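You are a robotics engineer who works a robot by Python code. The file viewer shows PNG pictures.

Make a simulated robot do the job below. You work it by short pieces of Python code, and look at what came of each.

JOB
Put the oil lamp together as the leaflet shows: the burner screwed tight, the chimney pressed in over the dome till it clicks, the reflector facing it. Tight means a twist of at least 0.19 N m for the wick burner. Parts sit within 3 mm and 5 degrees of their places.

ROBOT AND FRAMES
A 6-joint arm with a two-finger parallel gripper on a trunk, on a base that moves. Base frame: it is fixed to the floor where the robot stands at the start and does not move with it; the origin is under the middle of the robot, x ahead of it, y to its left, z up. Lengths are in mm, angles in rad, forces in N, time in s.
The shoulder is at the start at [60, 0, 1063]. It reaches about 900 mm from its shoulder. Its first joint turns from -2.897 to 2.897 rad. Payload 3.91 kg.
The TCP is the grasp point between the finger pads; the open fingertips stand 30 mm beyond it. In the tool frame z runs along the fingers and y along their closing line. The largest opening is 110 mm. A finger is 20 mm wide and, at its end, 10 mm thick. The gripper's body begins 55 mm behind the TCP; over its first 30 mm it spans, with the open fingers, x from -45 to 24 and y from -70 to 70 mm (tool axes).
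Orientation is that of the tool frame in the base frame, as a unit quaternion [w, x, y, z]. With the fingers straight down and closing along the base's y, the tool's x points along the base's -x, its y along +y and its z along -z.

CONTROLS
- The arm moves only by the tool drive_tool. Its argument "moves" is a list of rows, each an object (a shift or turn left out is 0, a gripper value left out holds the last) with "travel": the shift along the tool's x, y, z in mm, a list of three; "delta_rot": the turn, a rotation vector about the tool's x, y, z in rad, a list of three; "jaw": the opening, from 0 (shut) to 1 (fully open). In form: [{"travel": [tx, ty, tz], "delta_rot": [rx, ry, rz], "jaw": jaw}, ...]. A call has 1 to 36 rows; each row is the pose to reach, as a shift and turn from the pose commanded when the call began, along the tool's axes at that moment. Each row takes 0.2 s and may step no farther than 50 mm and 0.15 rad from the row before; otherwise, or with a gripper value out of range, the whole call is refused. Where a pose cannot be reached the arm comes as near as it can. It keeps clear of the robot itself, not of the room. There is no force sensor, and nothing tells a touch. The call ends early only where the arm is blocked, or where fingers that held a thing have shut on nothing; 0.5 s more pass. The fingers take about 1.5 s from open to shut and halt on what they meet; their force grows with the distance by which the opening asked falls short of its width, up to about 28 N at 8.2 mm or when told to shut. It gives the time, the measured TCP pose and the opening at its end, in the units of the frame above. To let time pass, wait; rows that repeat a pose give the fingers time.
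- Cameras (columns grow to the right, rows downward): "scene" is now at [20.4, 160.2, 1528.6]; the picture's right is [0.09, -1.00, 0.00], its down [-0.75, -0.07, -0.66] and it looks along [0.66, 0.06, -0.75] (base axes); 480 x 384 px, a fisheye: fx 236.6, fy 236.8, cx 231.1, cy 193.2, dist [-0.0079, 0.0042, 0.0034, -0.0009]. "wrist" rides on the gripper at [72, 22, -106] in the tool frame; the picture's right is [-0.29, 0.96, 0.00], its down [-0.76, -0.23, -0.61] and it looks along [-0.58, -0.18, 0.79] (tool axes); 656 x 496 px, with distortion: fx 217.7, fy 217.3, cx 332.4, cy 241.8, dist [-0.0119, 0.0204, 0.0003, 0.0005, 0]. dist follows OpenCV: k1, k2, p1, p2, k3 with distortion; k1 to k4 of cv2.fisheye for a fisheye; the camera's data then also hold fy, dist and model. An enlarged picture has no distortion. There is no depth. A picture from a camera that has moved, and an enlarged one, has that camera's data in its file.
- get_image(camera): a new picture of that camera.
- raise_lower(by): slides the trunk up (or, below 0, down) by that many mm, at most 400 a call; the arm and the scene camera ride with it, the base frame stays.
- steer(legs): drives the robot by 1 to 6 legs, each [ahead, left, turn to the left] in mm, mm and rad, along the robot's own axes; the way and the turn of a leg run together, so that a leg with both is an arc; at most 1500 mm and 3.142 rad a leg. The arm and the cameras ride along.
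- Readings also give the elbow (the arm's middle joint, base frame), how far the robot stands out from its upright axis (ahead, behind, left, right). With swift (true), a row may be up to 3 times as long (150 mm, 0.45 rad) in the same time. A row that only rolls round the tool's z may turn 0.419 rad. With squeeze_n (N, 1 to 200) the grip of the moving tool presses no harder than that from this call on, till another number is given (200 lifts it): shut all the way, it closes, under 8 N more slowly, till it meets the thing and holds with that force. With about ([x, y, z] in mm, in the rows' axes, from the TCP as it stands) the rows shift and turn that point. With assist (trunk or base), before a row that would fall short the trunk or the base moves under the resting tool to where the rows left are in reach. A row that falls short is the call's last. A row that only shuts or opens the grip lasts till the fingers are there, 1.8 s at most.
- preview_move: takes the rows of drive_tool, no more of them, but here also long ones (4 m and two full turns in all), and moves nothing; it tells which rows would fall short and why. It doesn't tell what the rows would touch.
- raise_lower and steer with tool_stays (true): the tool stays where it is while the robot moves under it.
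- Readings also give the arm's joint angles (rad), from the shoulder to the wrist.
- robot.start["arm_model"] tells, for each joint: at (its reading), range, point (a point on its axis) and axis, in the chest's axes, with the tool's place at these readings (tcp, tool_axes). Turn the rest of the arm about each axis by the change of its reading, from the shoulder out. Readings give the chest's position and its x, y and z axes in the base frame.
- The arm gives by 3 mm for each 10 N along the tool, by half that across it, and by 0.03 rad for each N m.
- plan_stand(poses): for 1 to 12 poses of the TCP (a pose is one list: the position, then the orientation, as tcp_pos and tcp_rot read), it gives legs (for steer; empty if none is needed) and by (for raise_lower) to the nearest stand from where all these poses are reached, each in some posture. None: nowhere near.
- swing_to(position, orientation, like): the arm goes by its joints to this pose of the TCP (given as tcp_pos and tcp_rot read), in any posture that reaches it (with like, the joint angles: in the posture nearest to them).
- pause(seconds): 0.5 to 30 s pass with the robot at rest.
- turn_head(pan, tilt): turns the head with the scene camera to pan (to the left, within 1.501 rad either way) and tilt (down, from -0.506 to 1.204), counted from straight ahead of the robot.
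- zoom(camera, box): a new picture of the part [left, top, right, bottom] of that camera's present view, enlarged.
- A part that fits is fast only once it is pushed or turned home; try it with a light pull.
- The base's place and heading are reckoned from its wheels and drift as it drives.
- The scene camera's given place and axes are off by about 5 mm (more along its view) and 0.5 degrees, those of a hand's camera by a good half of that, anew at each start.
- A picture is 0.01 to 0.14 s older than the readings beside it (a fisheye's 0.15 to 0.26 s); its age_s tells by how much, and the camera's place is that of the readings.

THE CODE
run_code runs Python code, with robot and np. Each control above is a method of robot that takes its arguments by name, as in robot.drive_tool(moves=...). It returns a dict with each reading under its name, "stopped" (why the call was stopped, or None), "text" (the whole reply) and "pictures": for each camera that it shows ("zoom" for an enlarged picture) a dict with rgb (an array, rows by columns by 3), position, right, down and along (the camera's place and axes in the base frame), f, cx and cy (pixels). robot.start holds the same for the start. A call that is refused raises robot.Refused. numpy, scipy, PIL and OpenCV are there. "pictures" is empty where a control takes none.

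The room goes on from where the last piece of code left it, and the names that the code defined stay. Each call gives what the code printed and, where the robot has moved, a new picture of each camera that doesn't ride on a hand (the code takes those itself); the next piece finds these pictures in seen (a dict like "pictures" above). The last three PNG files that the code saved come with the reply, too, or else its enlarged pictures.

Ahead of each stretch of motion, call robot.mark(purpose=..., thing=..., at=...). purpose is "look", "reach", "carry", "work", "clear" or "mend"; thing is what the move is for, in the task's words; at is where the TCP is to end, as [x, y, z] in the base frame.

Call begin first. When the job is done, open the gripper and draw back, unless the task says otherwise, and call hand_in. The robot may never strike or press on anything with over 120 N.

Request:
begin()

```text
The code runs in /workdir/runs/start0.
t: 0.0
tcp_pos: [290.1, -188.6, 1118.4]
tcp_rot: [0.0, 0.001, 1.0, 0.0]
grip_width: 109.9
joint angles: [0.689, 0.019, 0.0, 1.775, 0.0, 1.346, -0.689]
elbow: [40.7, 14.5, 1428.3]
trunk travel left (down, up): [-503.0, 87.0]
robot x, y, heading: [2.1, 2.5, -0.004]
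stands out: [344.0, 296.0, 296.0, 296.0]
chest position: [0.2, -0.1, 1063.2]
chest axes: [[1.0, 0.0, 0.0], [0.0, 1.0, -0.0002], [0.0, 0.0002, 1.0]]
head pan, tilt: [0.087, 0.848]
at 0 s; pictures: scene
```

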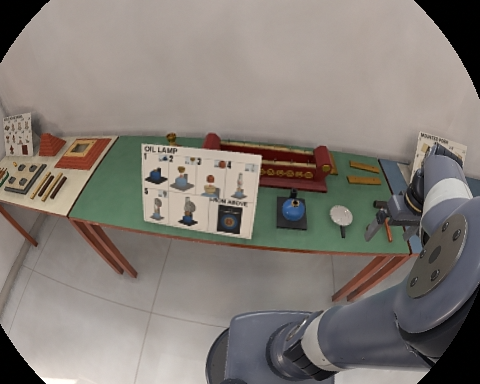

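```python
import cv2, json
from PIL import Image
def save(p,name): Image.fromarray(p['rgb']).save(name)
print({k:v for k,v in robot.start.items() if k not in('pictures','text')})
r=robot.zoom(camera='scene',box=[135,135,270,243]); save(r['pictures']['zoom'],'a.png'); print(r['text']); print(r['pictures']['zoom']['rgb'].shape)
r=robot.zoom(camera='scene',box=[260,145,420,265]); save(r['pictures']['zoom'],'b.png')
r=robot.get_image(camera='wrist'); save(r['pictures']['wrist'],'c.png'); print(r['text'])
```

```text
{'stopped': None, 't': 0.0, 'tcp_pos': [290.1, -188.6, 1118.4], 'tcp_rot': [0.0, 0.001, 1.0, 0.0], 'grip_width': 109.9, 'joint angles': [0.689, 0.019, 0.0, 1.775, 0.0, 1.346, -0.689], 'elbow': [40.7, 14.5, 1428.3], 'trunk travel left (down, up)': [-503.0, 87.0], 'robot x, y, heading': [2.1, 2.5, -0.004], 'stands out': [344.0, 296.0, 296.0, 296.0], 'chest position': [0.2, -0.1, 1063.2], 'chest axes': [[1.0, 0.0, 0.0], [0.0, 1.0, -0.0002], [0.0, 0.0002, 1.0]], 'head pan, tilt': [0.087, 0.848], 'arm_model': {'at': [0.68906, 0.0199, 0.0, 1.7757, 0.0, 1.34582, -0.68906], 'range': [[-2.86234, 2.86234], [-1.46608, 2.05949], [0.0, 0.0], [0.03491, 2.6529], [-2.86234, 2.86234], [-2.00713, 2.00713], [-3.00197, 3.00197]], 'point': [[60.0, -0.2, -165.5], [60.0, -0.2, 0.2], [61.6, -1.6, 109.3], [42.4, 14.2, 364.7], [118.1, -48.2, 311.5], [290.0, -189.8, 260.5], [290.0, -189.8, 190.5]], 'axis': [[0.0, 0.0002, -1.0], [0.6358, 0.7718, 0.0002], [0.0, 0.0, 0.0], [0.6358, 0.7718, 0.0002], [0.7524, -0.6198, -0.2232], [0.6358, 0.7718, 0.0001], [0.0, 0.0001, -1.0]], 'slides': [False, False, False, False, False, False, False], 'tcp': [290.0, -189.8, 55.5], 'tool_axes': [[-1.0, 0.0001, 0.0], [0.0001, 1.0, 0.0001], [0.0, 0.0001, -1.0]]}}
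3.33 times; it has an f, cx and cy of its own
(480, 480, 3)
taken
at 0 s; pictures: a.png, b.png, c.png
```

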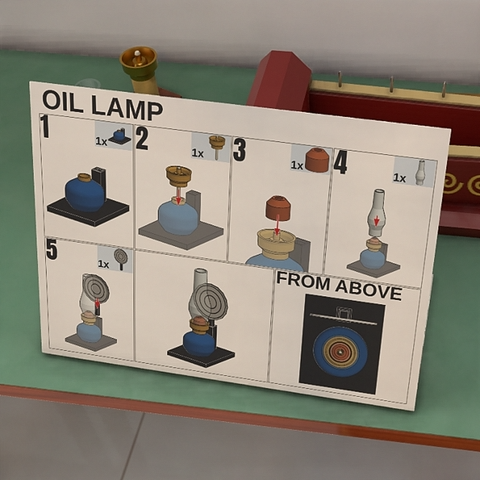

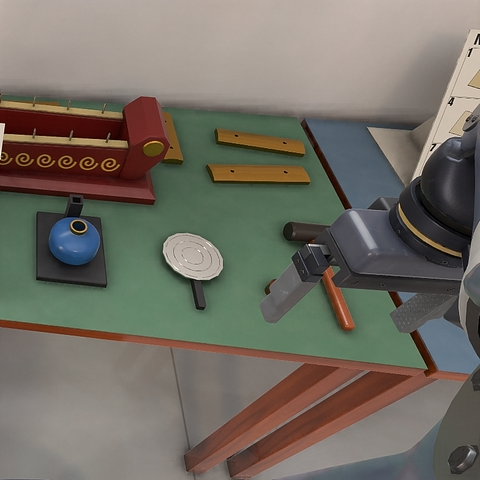

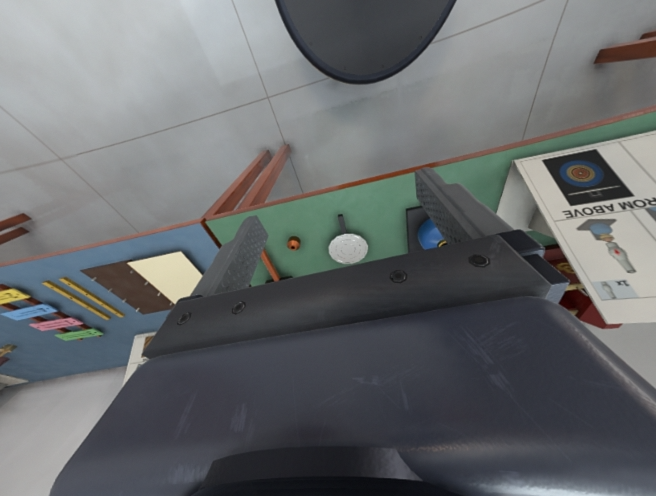

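```python
def Z(cam,box,name=None,up=1):
    r=robot.zoom(camera=cam,box=box); p=r['pictures']['zoom']
    if name:
        im=p['rgb']
        if up!=1: im=cv2.resize(im,None,fx=up,fy=up,interpolation=cv2.INTER_CUBIC)
        Image.fromarray(im).save(name)
    return p
Z('scene',[138,143,203,198],'a.png',2);Z('scene',[196,148,261,208],'b.png',2);Z('scene',[138,185,208,240],'c.png',2)
```

```text
at 0 s; pictures: a.png, b.png, c.png
```

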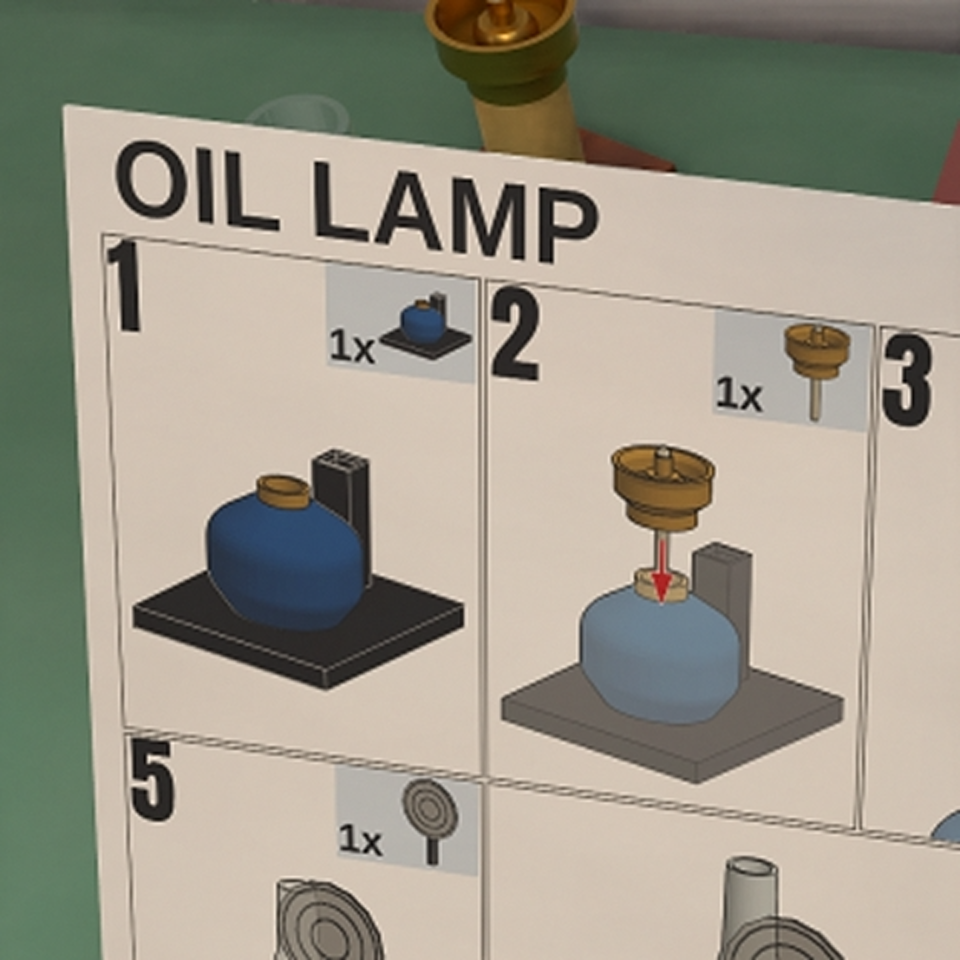

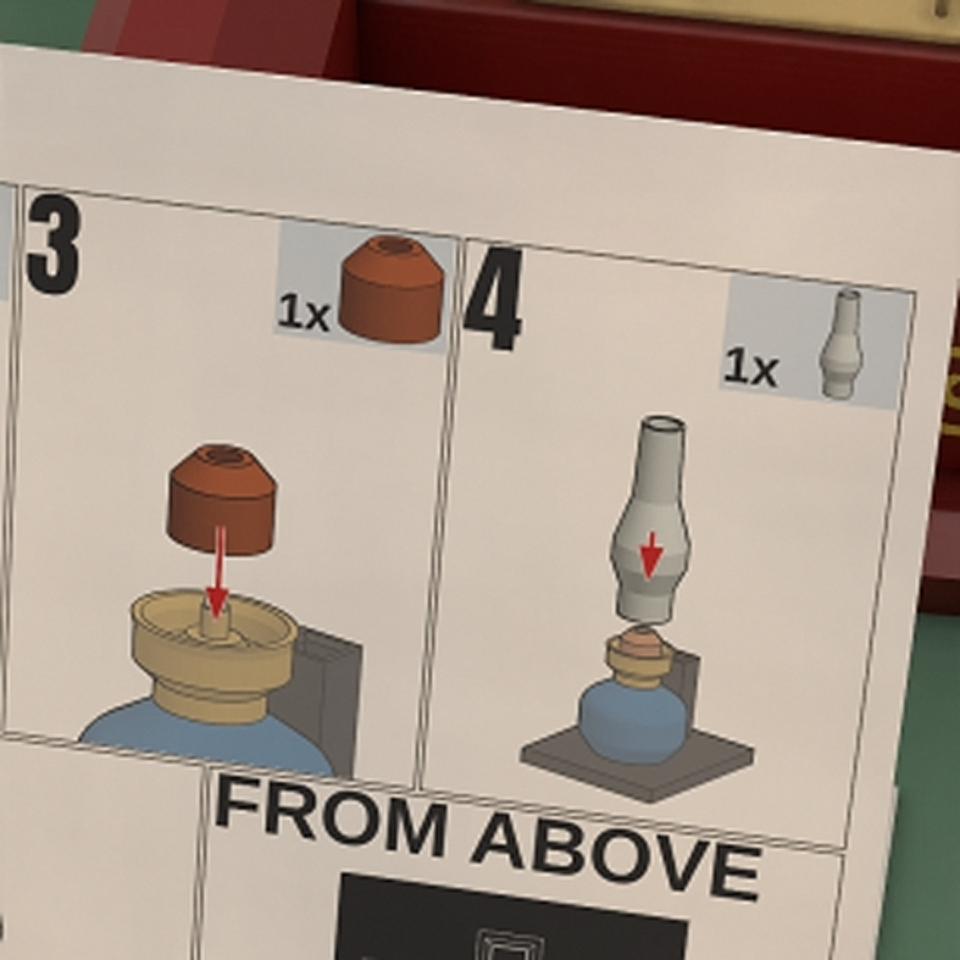

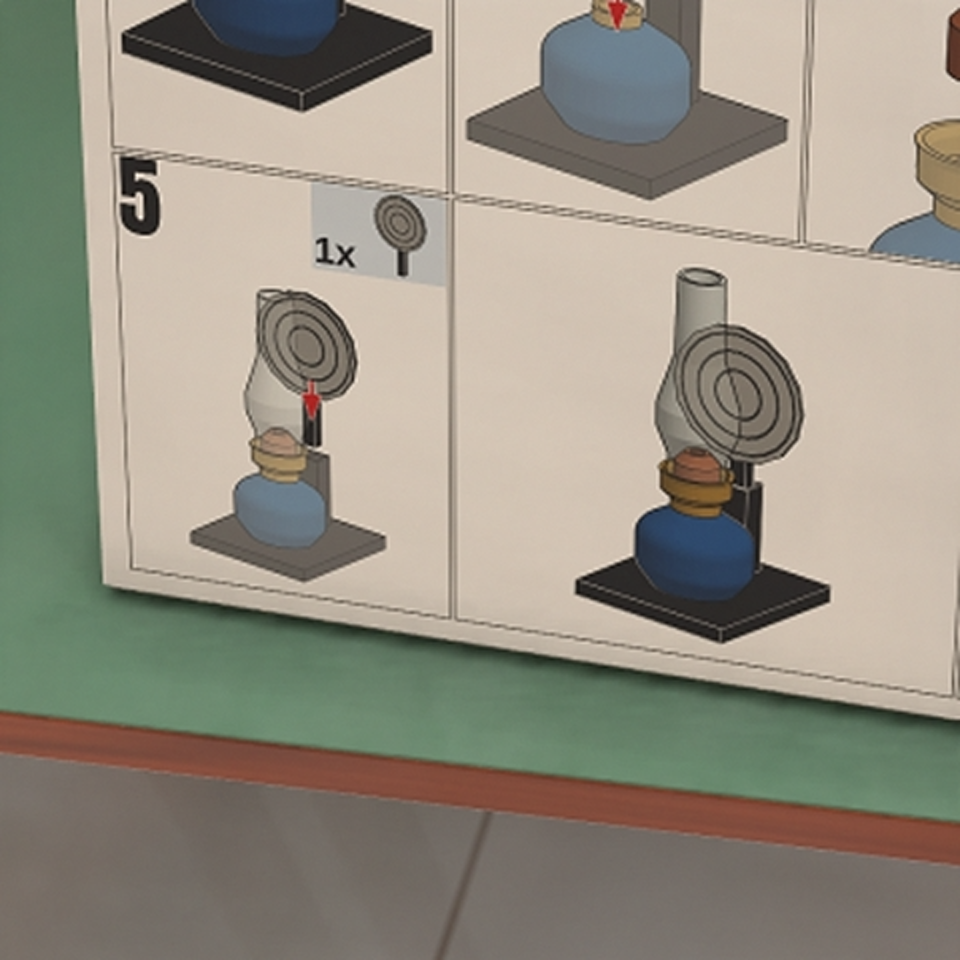

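```python
Z('scene',[205,195,255,245],'a.png',2);Z('scene',[135,115,195,165],'b.png',2);p=Z('scene',[268,183,318,233],'c.png',2)
print({k:v for k,v in p.items() if k!='rgb'})
print({k:v for k,v in robot.start['pictures']['scene'].items() if k!='rgb'})
```

```text
{'position': array([  20.4,  160.2, 1528.6]), 'right': array([ 8.760e-02, -9.962e-01,  2.000e-04]), 'down': array([-0.7477, -0.0659, -0.6608]), 'along': array([ 0.6583,  0.0578, -0.7506]), 'f': 1790.6, 'cx': -249.5, 'cy': 120.8, 'age_s': 0.236}
{'position': array([  20.4,  160.2, 1528.6]), 'right': array([ 8.760e-02, -9.962e-01,  2.000e-04]), 'down': array([-0.7477, -0.0659, -0.6608]), 'along': array([ 0.6583,  0.0578, -0.7506]), 'f': 236.6, 'cx': 231.1, 'cy': 193.2, 'fy': 236.8, 'dist': array([-0.0079,  0.0042,  0.0034, -0.0009]), 'model': 'fisheye', 'age_s': 0.236}
at 0 s; pictures: a.png, b.png, c.png
```

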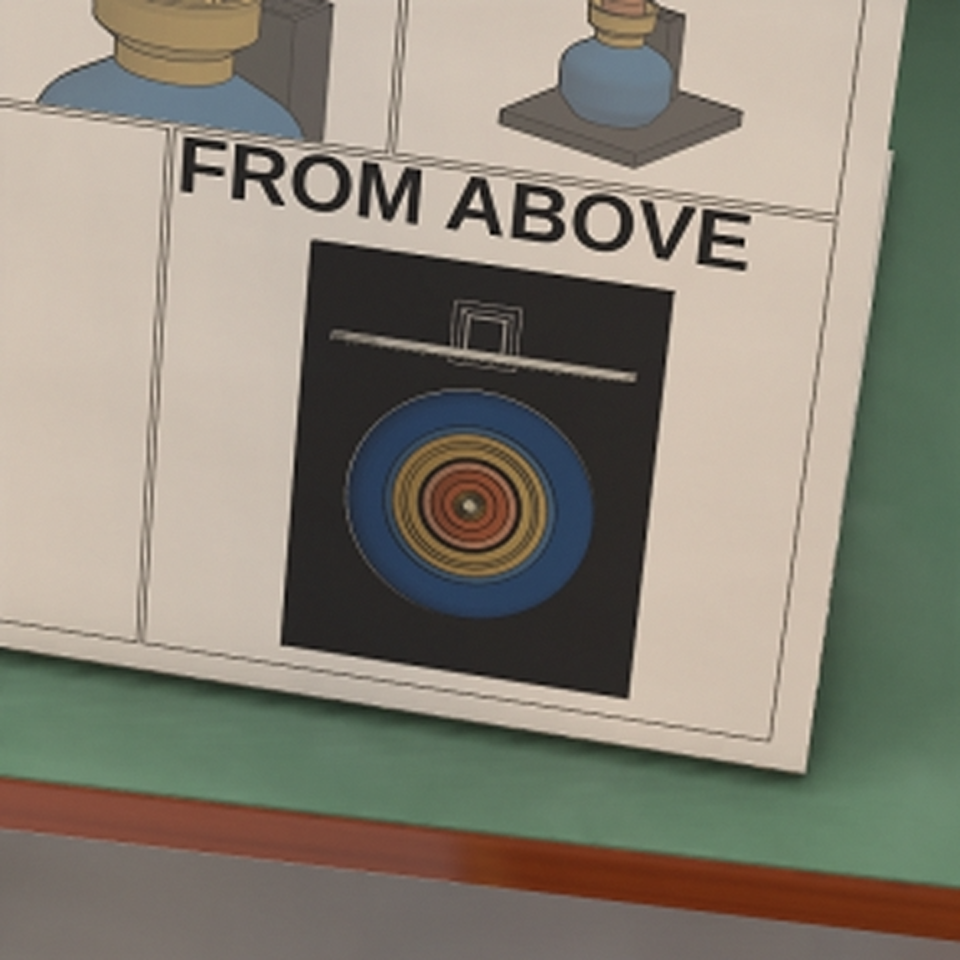

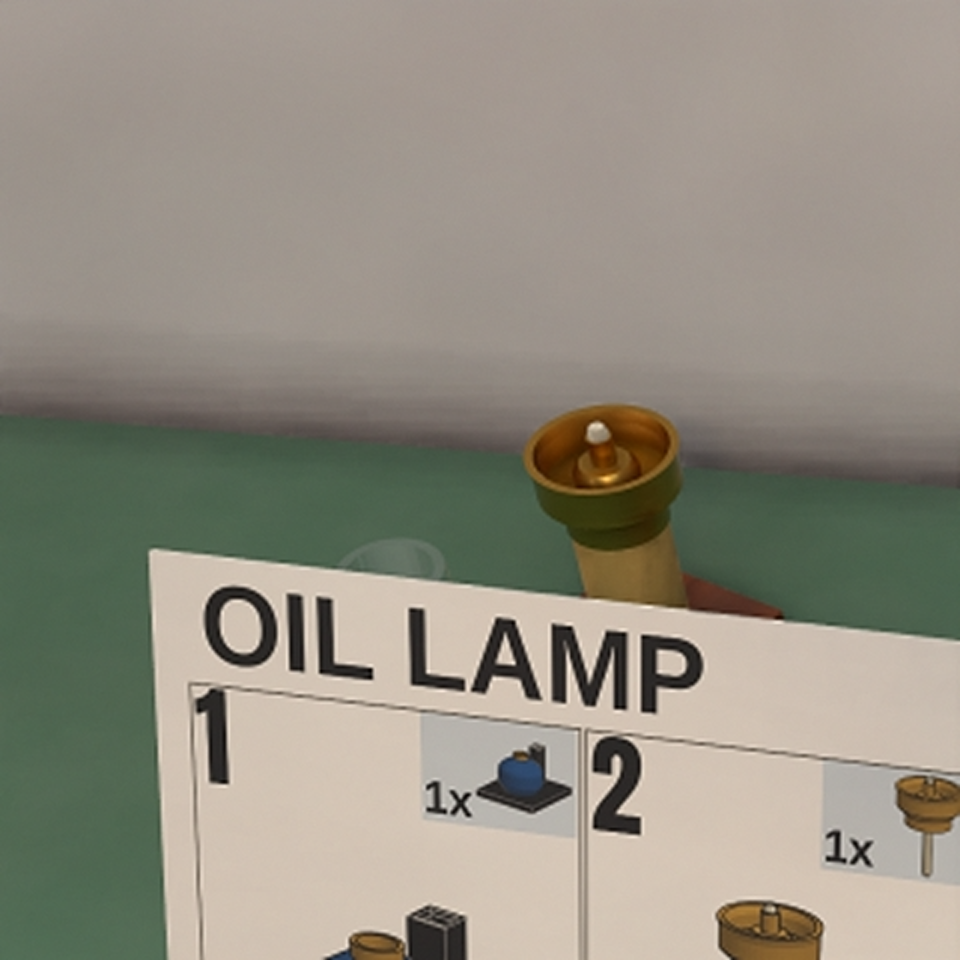

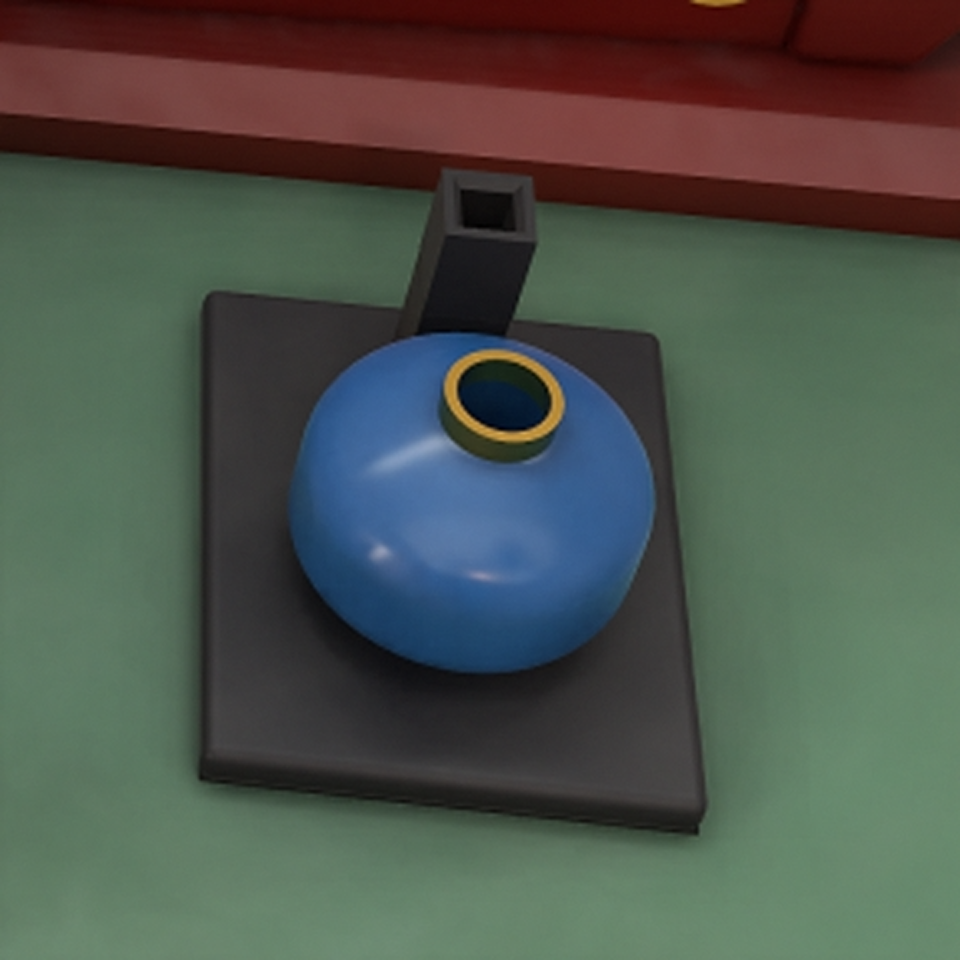

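```python
from scipy.spatial.transform import Rotation as Rot
np.set_printoptions(precision=2,suppress=True)
def ray(p,u,v):
    f=p['f']; fy=p.get('fy',f)
    if p.get('dist') is not None:
        K=np.array([[f,0,p['cx']],[0,fy,p['cy']],[0,0,1.]])
        pt=np.array([[[u,v]]],float)
        if p.get('model')=='fisheye': x,y=cv2.fisheye.undistortPoints(pt,K,np.array(p['dist'],float))[0,0]
        else: x,y=cv2.undistortPoints(pt,K,np.array(p['dist'],float))[0,0]
    else: x,y=(u-p['cx'])/f,(v-p['cy'])/fy
    d=x*np.array(p['right'])+y*np.array(p['down'])+np.array(p['along'])
    return np.array(p['position'],float),d/np.linalg.norm(d)
def onz(p,u,v,z):
    o,d=ray(p,u,v); return o+d*(z-o[2])/d[2]
def proj(p,P):
    P=np.atleast_2d(np.array(P,float))-np.array(p['position'])
    c=np.stack([P@np.array(p['right']),P@np.array(p['down']),P@np.array(p['along'])],1)
    f=p['f']; fy=p.get('fy',f)
    K=np.array([[f,0,p['cx']],[0,fy,p['cy']],[0,0,1.]])
    if p.get('dist') is not None:
        if p.get('model')=='fisheye': return cv2.fisheye.projectPoints(c[None],np.zeros(3),np.zeros(3),K,np.array(p['dist'],float))[0].reshape(-1,2)
        return cv2.projectPoints(c,np.zeros(3),np.zeros(3),K,np.array(p['dist'],float))[0].reshape(-1,2)
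    return np.stack([f*c[:,0]/c[:,2]+p['cx'],fy*c[:,1]/c[:,2]+p['cy']],1)
def tri(*rs):
    A=np.zeros((3,3));b=np.zeros(3)
    for o,d in rs:
        M=np.eye(3)-np.outer(d,d);A+=M;b+=M@o
    X=np.linalg.solve(A,b)
    return X,[float(np.linalg.norm(np.cross(X-o,d))) for o,d in rs]
def u2(u,v,up=2): return ((u+.5)/up-.5,(v+.5)/up-.5)
w0=robot.get_image(camera='wrist')['pictures']['wrist']
wA=Z('wrist',[270,185,380,295],'a.png',2)
wB=Z('wrist',[380,170,490,280],'b.png',2)
sA=Z('scene',[320,185,385,250],'c.png',2)
sL=p
print({k:v for k,v in wA.items() if k!='rgb'})
```

```text
{'position': array([ 216.4, -167. , 1224.7]), 'right': array([ 0.29,  0.96, -0.  ]), 'down': array([ 0.76, -0.23,  0.61]), 'along': array([ 0.58, -0.18, -0.79]), 'f': 989.3, 'cx': 361.7, 'cy': 258.9, 'age_s': 0.024}
at 0 s; pictures: a.png, b.png, c.png
```

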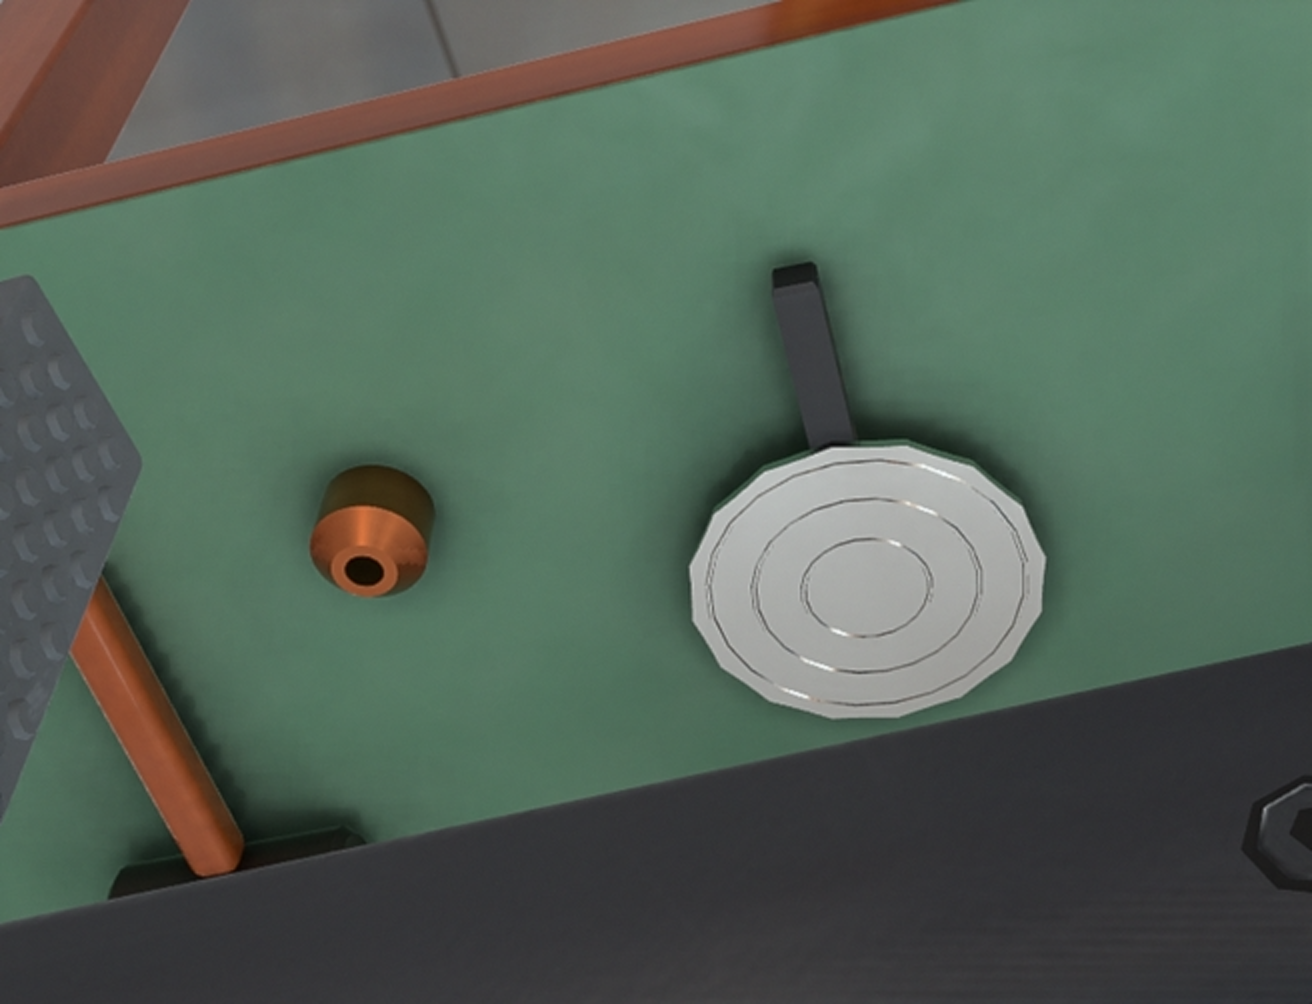

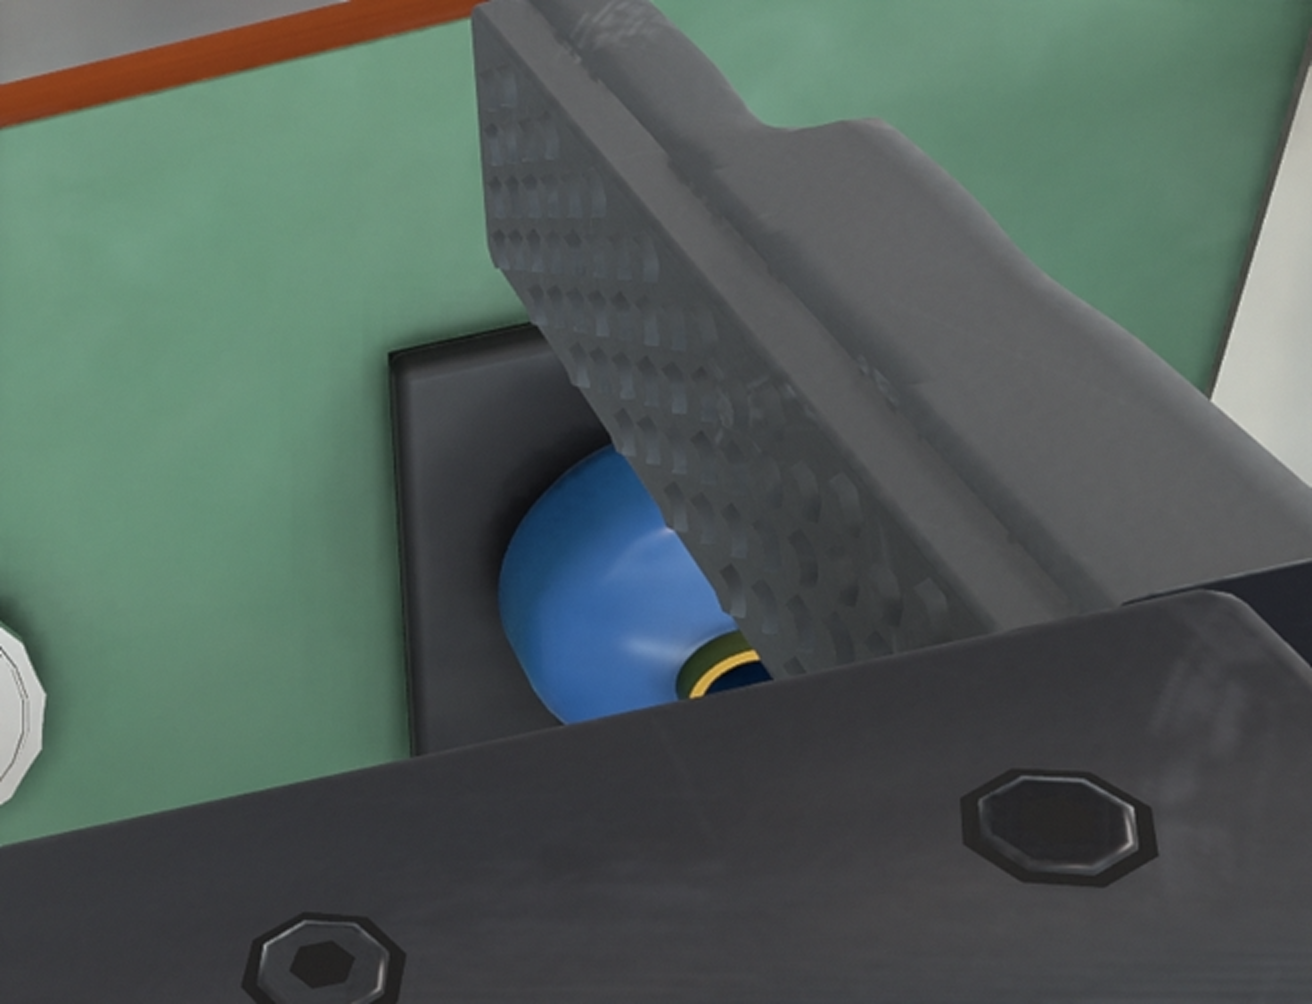

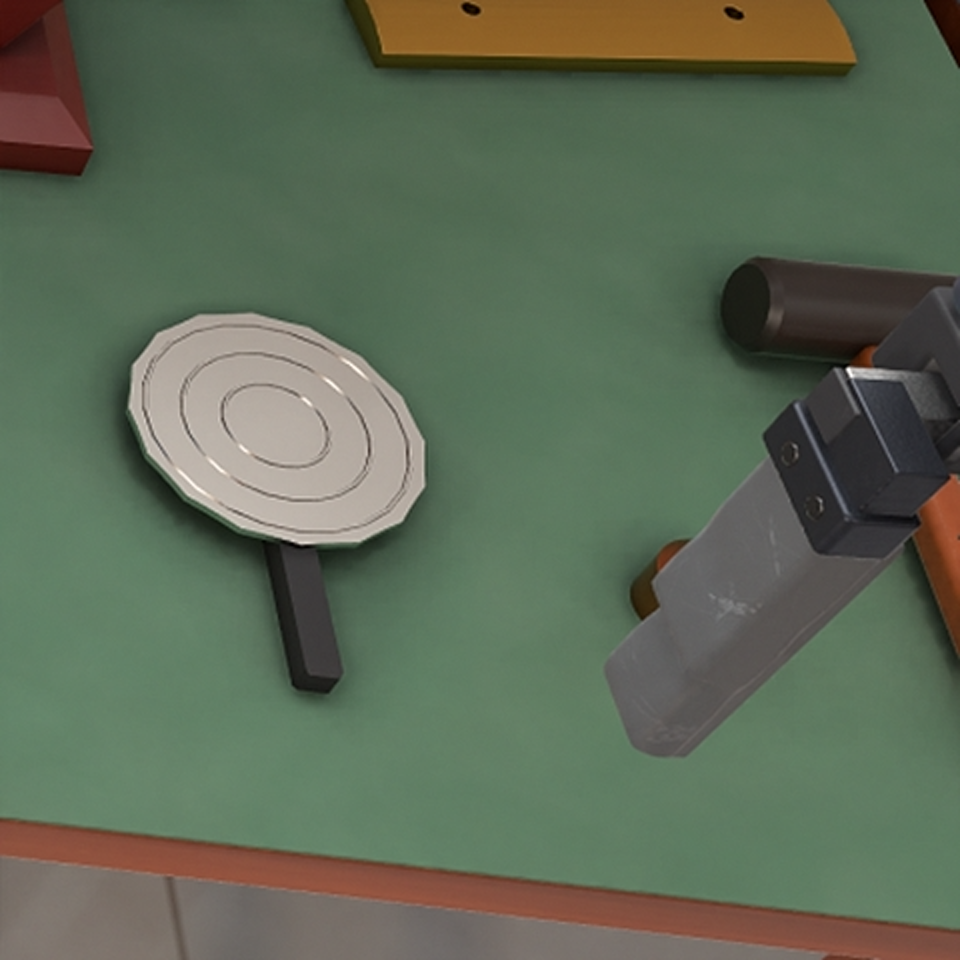

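```python
print('refl centre',tri(ray(wA,*u2(867,587)),ray(sA,*u2(276,425))))
print('stem end top',tri(ray(wA,*u2(796,285)),ray(sA,*u2(322,676))))
print('plate corner',tri(ray(wB,*u2(389,353)),ray(sL,*u2(698,833))))
s0=robot.start['pictures']['scene']
for z in (780,800):
  print(z)
  for n,uv in dict(pl_fl=(200,779),pl_fr=(698,833)).items(): print(n,onz(sL,*u2(*uv),z))
  for n,uv in dict(tfl=(68,216),tfr=(412,255),tbl=(118,136),tbr=(378,158),leafl=(141,229),leafr=(251,238),xyl=(326,191)).items(): print(n,onz(s0,*uv,z))
```

```text
refl centre (array([ 553.06, -228.49,  821.76]), [7.228054972683965, 7.2280549726840375])
stem end top (array([ 454.27, -219.83,  824.41]), [5.1264142272920274, 5.126414227292021])
plate corner (array([490.43, -80.51, 802.55]), [5.461171765162766, 5.461171765162762])
780
pl_fl [516.71  31.22 780.  ]
pl_fr [511.76 -88.8  780.  ]
tfl [471.71 954.08 780.  ]
tfr [ 398.05 -573.24  780.  ]
tbl [1080.91  949.11  780.  ]
tbr [1022.56 -607.3   780.  ]
leafl [459.84 553.31 780.  ]
leafr [465.93 126.17 780.  ]
xyl [ 727.58 -206.63  780.  ]
800
pl_fl [503.45  34.67 800.  ]
pl_fr [498.63 -82.15 800.  ]
tfl [459.65 932.87 800.  ]
tfr [ 387.96 -553.65  800.  ]
tbl [1052.58  928.04  800.  ]
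tbr [ 995.78 -586.79  800.  ]
leafl [448.1  542.81 800.  ]
leafr [454.02 127.08 800.  ]
xyl [ 708.69 -196.83  800.  ]
at 0 s; pictures: none, as the robot has not moved
```

```python
sB=Z('scene',[135,115,195,165])
for z in (880,900,920,940,960):
    a=onz(sB,*u2(525,455),z);b=onz(sB,*u2(680,447),z)
    c=onz(sB,*u2(337,568),z);d=onz(sB,*u2(445,565),z)
    print(z,'burner',(a+b)/2,np.linalg.norm(a-b),'chim',(c+d)/2,np.linalg.norm(c-d))
for z in (980,1000,1020,1040,1060):
    a=onz(s0,141.5,143.5,z);b=onz(s0,263,155.5,z);print(z,a,b,np.linalg.norm(a-b))
for z in (880,890,900):
    a=onz(sL,*u2(443,392),z);b=onz(sL,*u2(565,402),z);print('neck',(a+b)/2,np.linalg.norm(a-b), onz(sL,*u2(489,206),z))
Z('scene',[180,270,380,384],'a.png',2)
Z('scene',[190,115,350,215],'b.png',2)
Z('wrist',[450,90,656,350],'c.png',1);
```

```text
880 burner [934.54 535.02 880.  ] 52.05154463515856 chim [865.11 586.97 880.  ] 34.96351745397856
900 burner [906.35 523.46 900.  ] 50.44650163068254 chim [839.07 573.81 900.  ] 33.88539480661569
920 burner [878.16 511.91 920.  ] 48.84145862620648 chim [813.02 560.65 920.  ] 32.807272159252676
940 burner [849.97 500.35 940.  ] 47.236415621730494 chim [786.97 547.49 940.  ] 31.72914951188977
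960 burner [821.78 488.79 960.  ] 45.631372617254364 chim [760.92 534.33 960.  ] 30.651026864526894
980 [740.4  593.63 980.  ] [694.56 102.34 980.  ] 493.4219206860365
1000 [ 714.16  577.83 1000.  ] [ 669.99  104.45 1000.  ] 475.43351672373115
1020 [ 687.91  562.03 1020.  ] [ 645.41  106.56 1020.  ] 457.4451127614259
1040 [ 661.66  546.23 1040.  ] [ 620.83  108.67 1040.  ] 439.45670879912046
1060 [ 635.41  530.43 1060.  ] [ 596.25  110.78 1060.  ] 421.46830483681504
neck [561.91 -26.19 880.  ] 27.970299803678728 [622.01 -28.34 880.  ]
neck [553.56 -23.32 890.  ] 27.539058671953768 [612.74 -25.43 890.  ]
neck [545.21 -20.44 900.  ] 27.107817540228865 [603.46 -22.52 900.  ]
at 0 s; pictures: a.png, b.png, c.png
```

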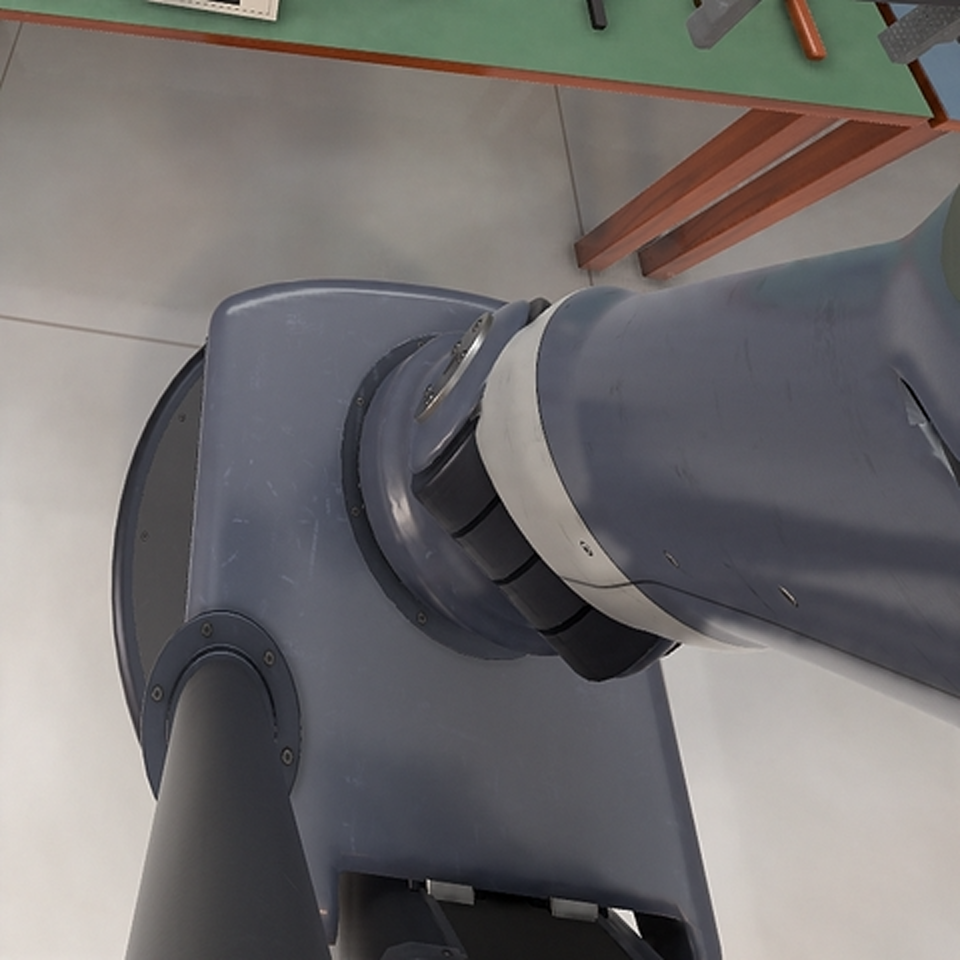

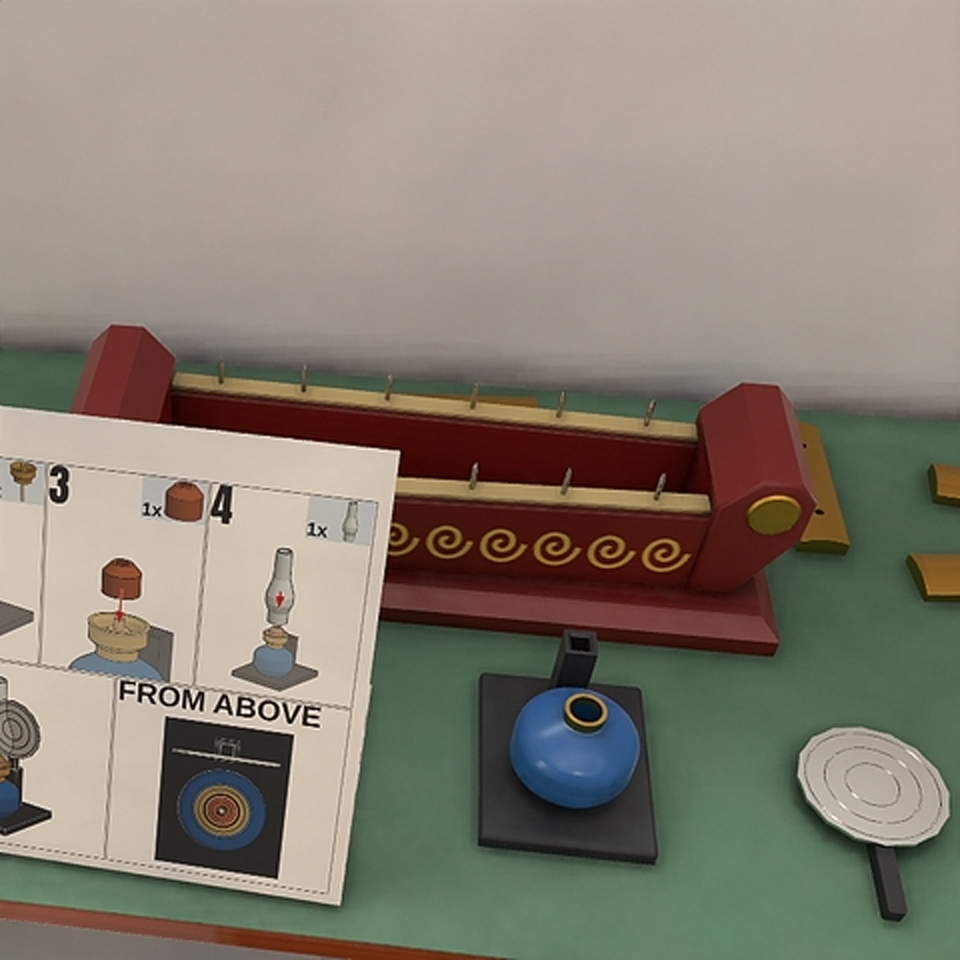

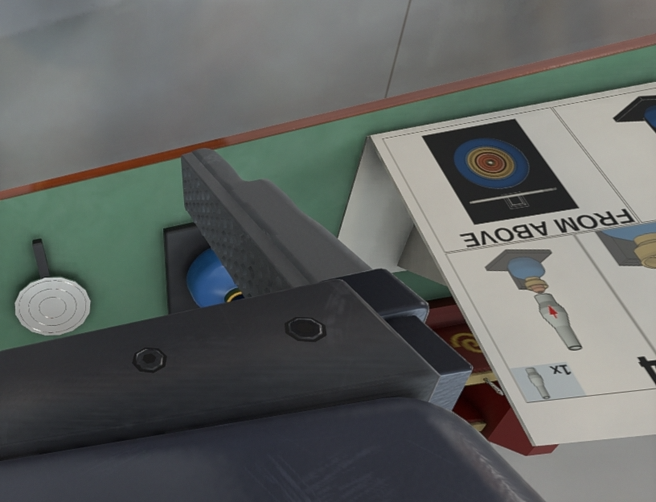

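```python
for uv in [(231,318),(250,312),(270,311),(300,313),(228,350)]: print(onz(s0,*uv,897),onz(s0,*uv,870))
print('dome',onz(wA,*u2(365,570),835))
print('mallet',onz(wA,*u2(215,870),830),onz(wA,*u2(355,830),825),onz(wA,*u2(110,880),825))
print('edge',[onz(s0,*uv,805) for uv in [(150,236),(240,248),(320,253)]])
AM=robot.start['arm_model']
def fk(q,chest=(0,0,1063.2),cax=np.eye(3),pts=False):
    R=np.eye(3);t=np.zeros(3);P=[]
    for i in range(7):
        a=np.array(AM['axis'][i]);c=np.array(AM['point'][i])
        P.append(R@c+t)
        if np.linalg.norm(a)<.5: continue
        Ri=Rot.from_rotvec(a/np.linalg.norm(a)*(q[i]-AM['at'][i])).as_matrix()
        t=t+R@(c-Ri@c);R=R@Ri
    C=np.array(cax).T
    pos=C@(R@np.array(AM['tcp'])+t)+chest;Rt=C@R@np.array(AM['tool_axes']).T
    if pts: return pos,Rt,[C@p+chest for p in P]
    return pos,Rt
from scipy.optimize import least_squares
def ik(pos,R,q0,chest,cax=np.eye(3)):
    idx=[0,1,3,4,5,6];rg=np.array(AM['range'])[idx]
    def f(x):
        q=np.zeros(7);q[idx]=x;p,Rt=fk(q,chest,cax)
        return np.r_[p-pos,300*Rot.from_matrix(Rt.T@R).as_rotvec()]
    s=least_squares(f,np.clip(np.array(q0)[idx],rg[:,0]+1e-4,rg[:,1]-1e-4),bounds=(rg[:,0],rg[:,1]))
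    q=np.zeros(7);q[idx]=s.x;return q,np.linalg.norm(s.fun)
def Rdown(yaw): return Rot.from_euler('z',yaw).as_matrix()@np.diag([-1.,1,-1])
q0=robot.start['joint angles']
for n,P in dict(b=(878,512,925),b2=(878,512,1150),c=(780,545,930),l=(555,-25,920),d=(530,-345,840)).items():
    print(n,ik(np.array(P),Rdown(0),q0,np.array([210,260,1150])))
```

```text
[143.94 171.23 897.  ] [149.22 171.7  870.  ]
[164.35 122.86 897.  ] [170.5  121.26 870.  ]
[169.6   69.79 897.  ] [175.98  65.92 870.  ]
[164.67 -12.63 897.  ] [170.84 -20.02 870.  ]
[ 56.32 171.   897.  ] [ 57.86 171.46 870.  ]
dome [ 490.78 -345.33  835.  ]
mallet [ 585.22 -433.66  830.  ] [ 586.28 -390.89  825.  ] [ 584.82 -468.64  825.  ]
edge [array([420.02, 494.77, 805.  ]), array([407.81, 163.44, 805.  ]), array([ 402.01, -122.16,  805.  ])]
b (array([-0.39,  1.34,  0.  ,  0.54, -0.  ,  1.26,  0.39]), np.float64(3.4264016506607293e-13))
b2 (array([-0.39,  1.17,  0.  ,  0.22, -0.  ,  1.76,  0.39]), np.float64(3.7993697591729727e-13))
c (array([-0.51,  1.12,  0.  ,  1.01, -0.  ,  1.02,  0.51]), np.float64(3.665599210879267e-13))
l (array([ 0.78,  0.81,  0.  ,  1.75, -0.  ,  0.58, -0.78]), np.float64(3.4769010408769274e-13))
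d (array([ 1.16,  1.5 ,  0.  ,  0.47, -0.  ,  1.17, -1.16]), np.float64(4.1595867695384127e-13))
at 0 s; pictures: none, as the robot has not moved
```

```python
LOG=[]
def rd(r,show=True):
    global cur
    cur={k:v for k,v in r.items() if k not in('pictures','text')};LOG.append(cur)
    if show: print({k:cur.get(k) for k in('stopped','t','tcp_pos','tcp_rot','grip_width','joint angles','chest position','robot x, y, heading')})
    return cur
robot.mark(purpose='reach',thing='wick burner',at=[495,52,1198])
r=robot.raise_lower(by=80);rd(r)
w1=robot.get_image(camera='wrist')['pictures']['wrist']
s1=robot.get_image(camera='scene')['pictures']['scene']
r=robot.steer(legs=[[205,240,0]]);rd(r);print(r['text'])
w2=robot.get_image(camera='wrist')['pictures']['wrist'];save(w2,'a.png')
```

```text
{'stopped': None, 't': 1.5, 'tcp_pos': [289.6, -188.6, 1197.7], 'tcp_rot': [0.0, 0.001, 1.0, 0.0], 'grip_width': 109.9, 'joint angles': [0.689, 0.021, 0.0, 1.775, 0.0, 1.346, -0.688], 'chest position': [0.3, -0.3, 1142.4], 'robot x, y, heading': [2.1, 2.5, -0.004]}
{'stopped': None, 't': 3.5, 'tcp_pos': [501.6, 50.2, 1197.1], 'tcp_rot': [-0.001, 0.0, 1.0, -0.001], 'grip_width': 109.9, 'joint angles': [0.689, 0.021, 0.0, 1.773, -0.002, 1.347, -0.689], 'chest position': [209.7, 238.4, 1141.9], 'robot x, y, heading': [207.1, 237.4, 0.003]}
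t: 3.5
tcp_pos: [501.6, 50.2, 1197.1]
tcp_rot: [-0.001, 0.0, 1.0, -0.001]
grip_width: 109.9
joint angles: [0.689, 0.021, 0.0, 1.773, -0.002, 1.347, -0.689]
elbow: [250.7, 251.7, 1508.4]
trunk travel left (down, up): [-583.0, 7.0]
robot x, y, heading: [207.1, 237.4, 0.003]
stands out: [347.0, 296.0, 296.0, 296.0]
chest position: [209.7, 238.4, 1141.9]
chest axes: [[1.0, 0.0017, -0.0015], [-0.0017, 1.0, -0.0017], [0.0015, 0.0017, 1.0]]
head pan, tilt: [0.087, 0.848]
at 4 s; pictures: scene, a.png
```

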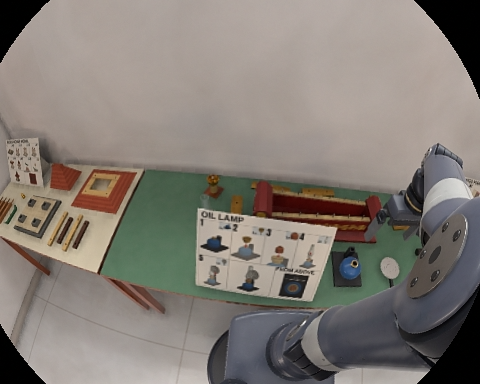

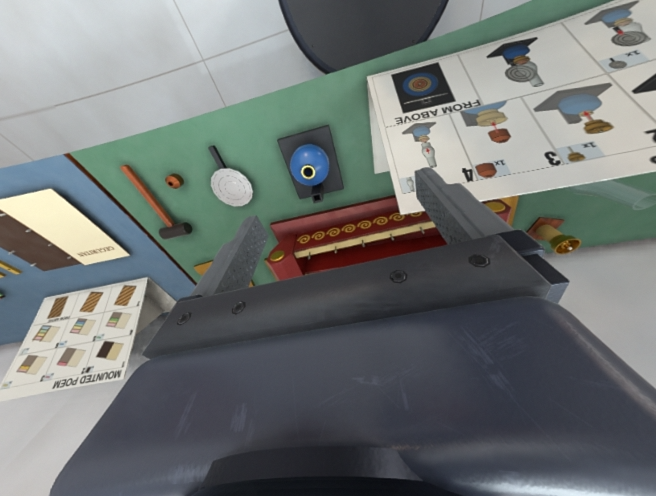

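```python
s2=seen['scene']
s2b=Z('scene',[185,165,245,215],'a.png',2)
w2b=Z('wrist',[515,165,656,275],'b.png',2)
s2l=Z('scene',[322,238,382,292],'c.png',2)
```

```text
at 4 s; pictures: a.png, b.png, c.png
```

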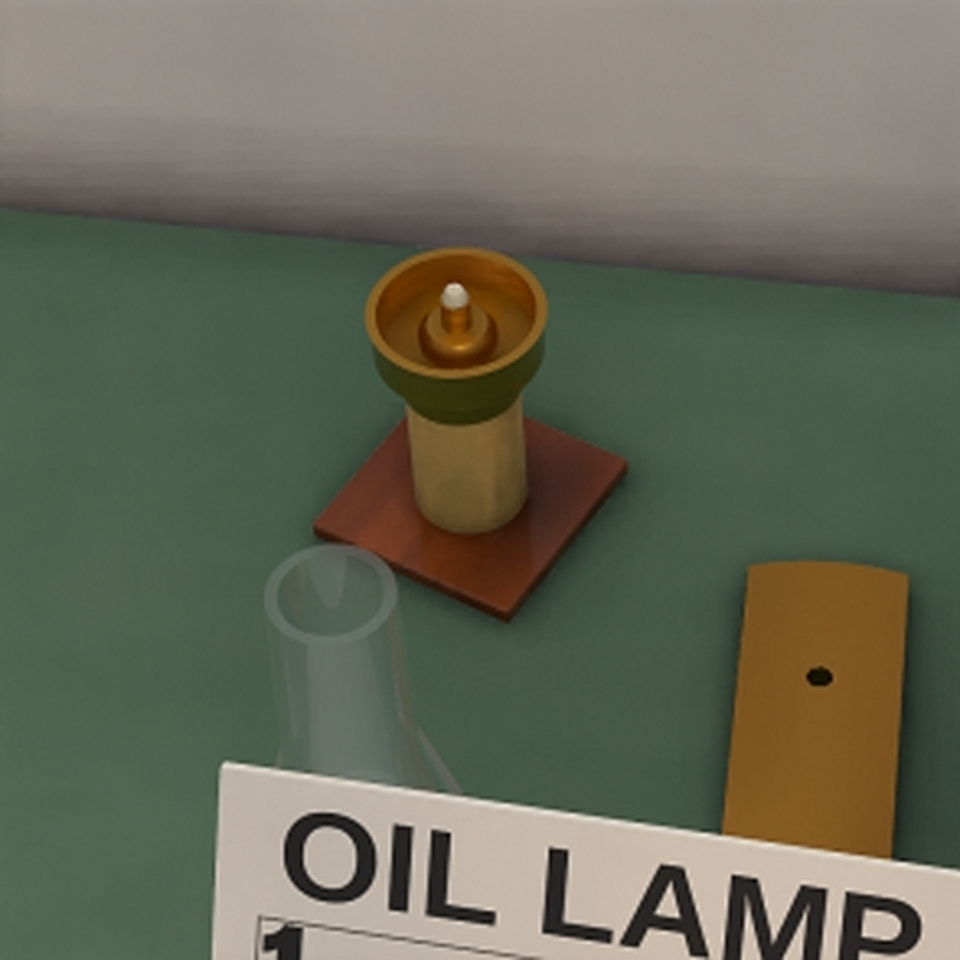

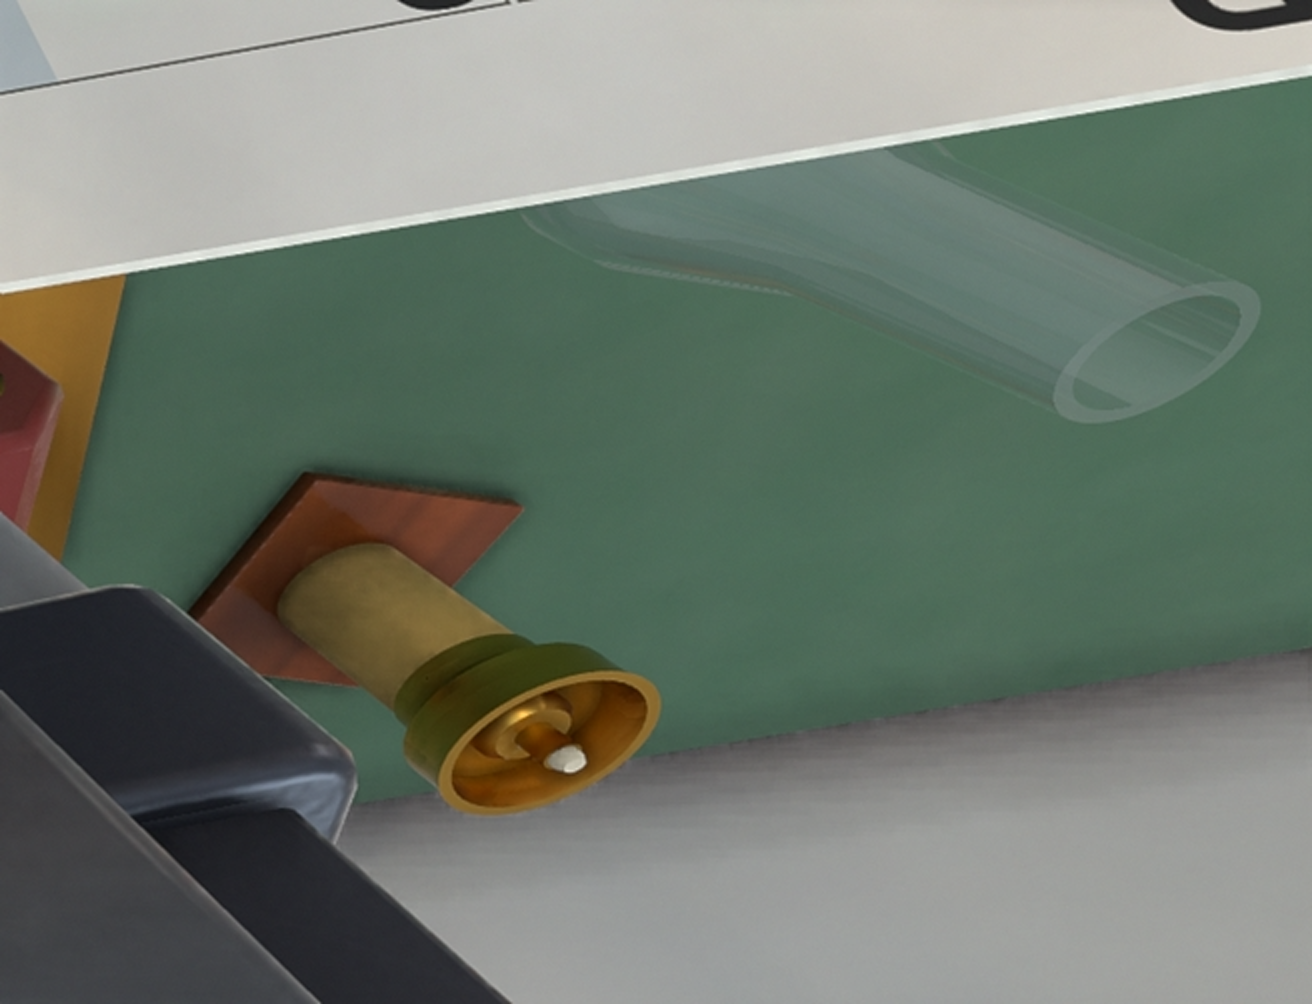

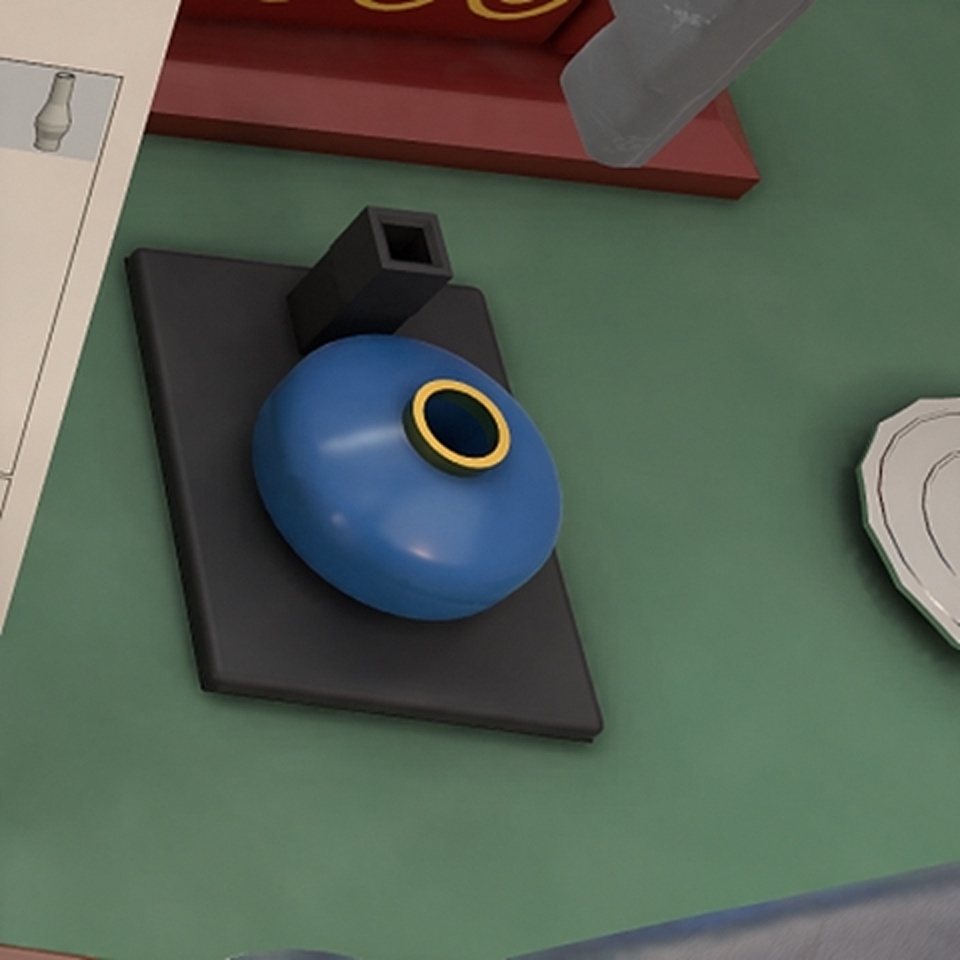

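```python
w2l=Z('wrist',[255,122,365,210],'a.png',2)
w2r=Z('wrist',[150,135,265,220],'b.png',2)
s2r=Z('scene',[360,245,415,295],'c.png',2)
```

```text
at 4 s; pictures: a.png, b.png, c.png
```

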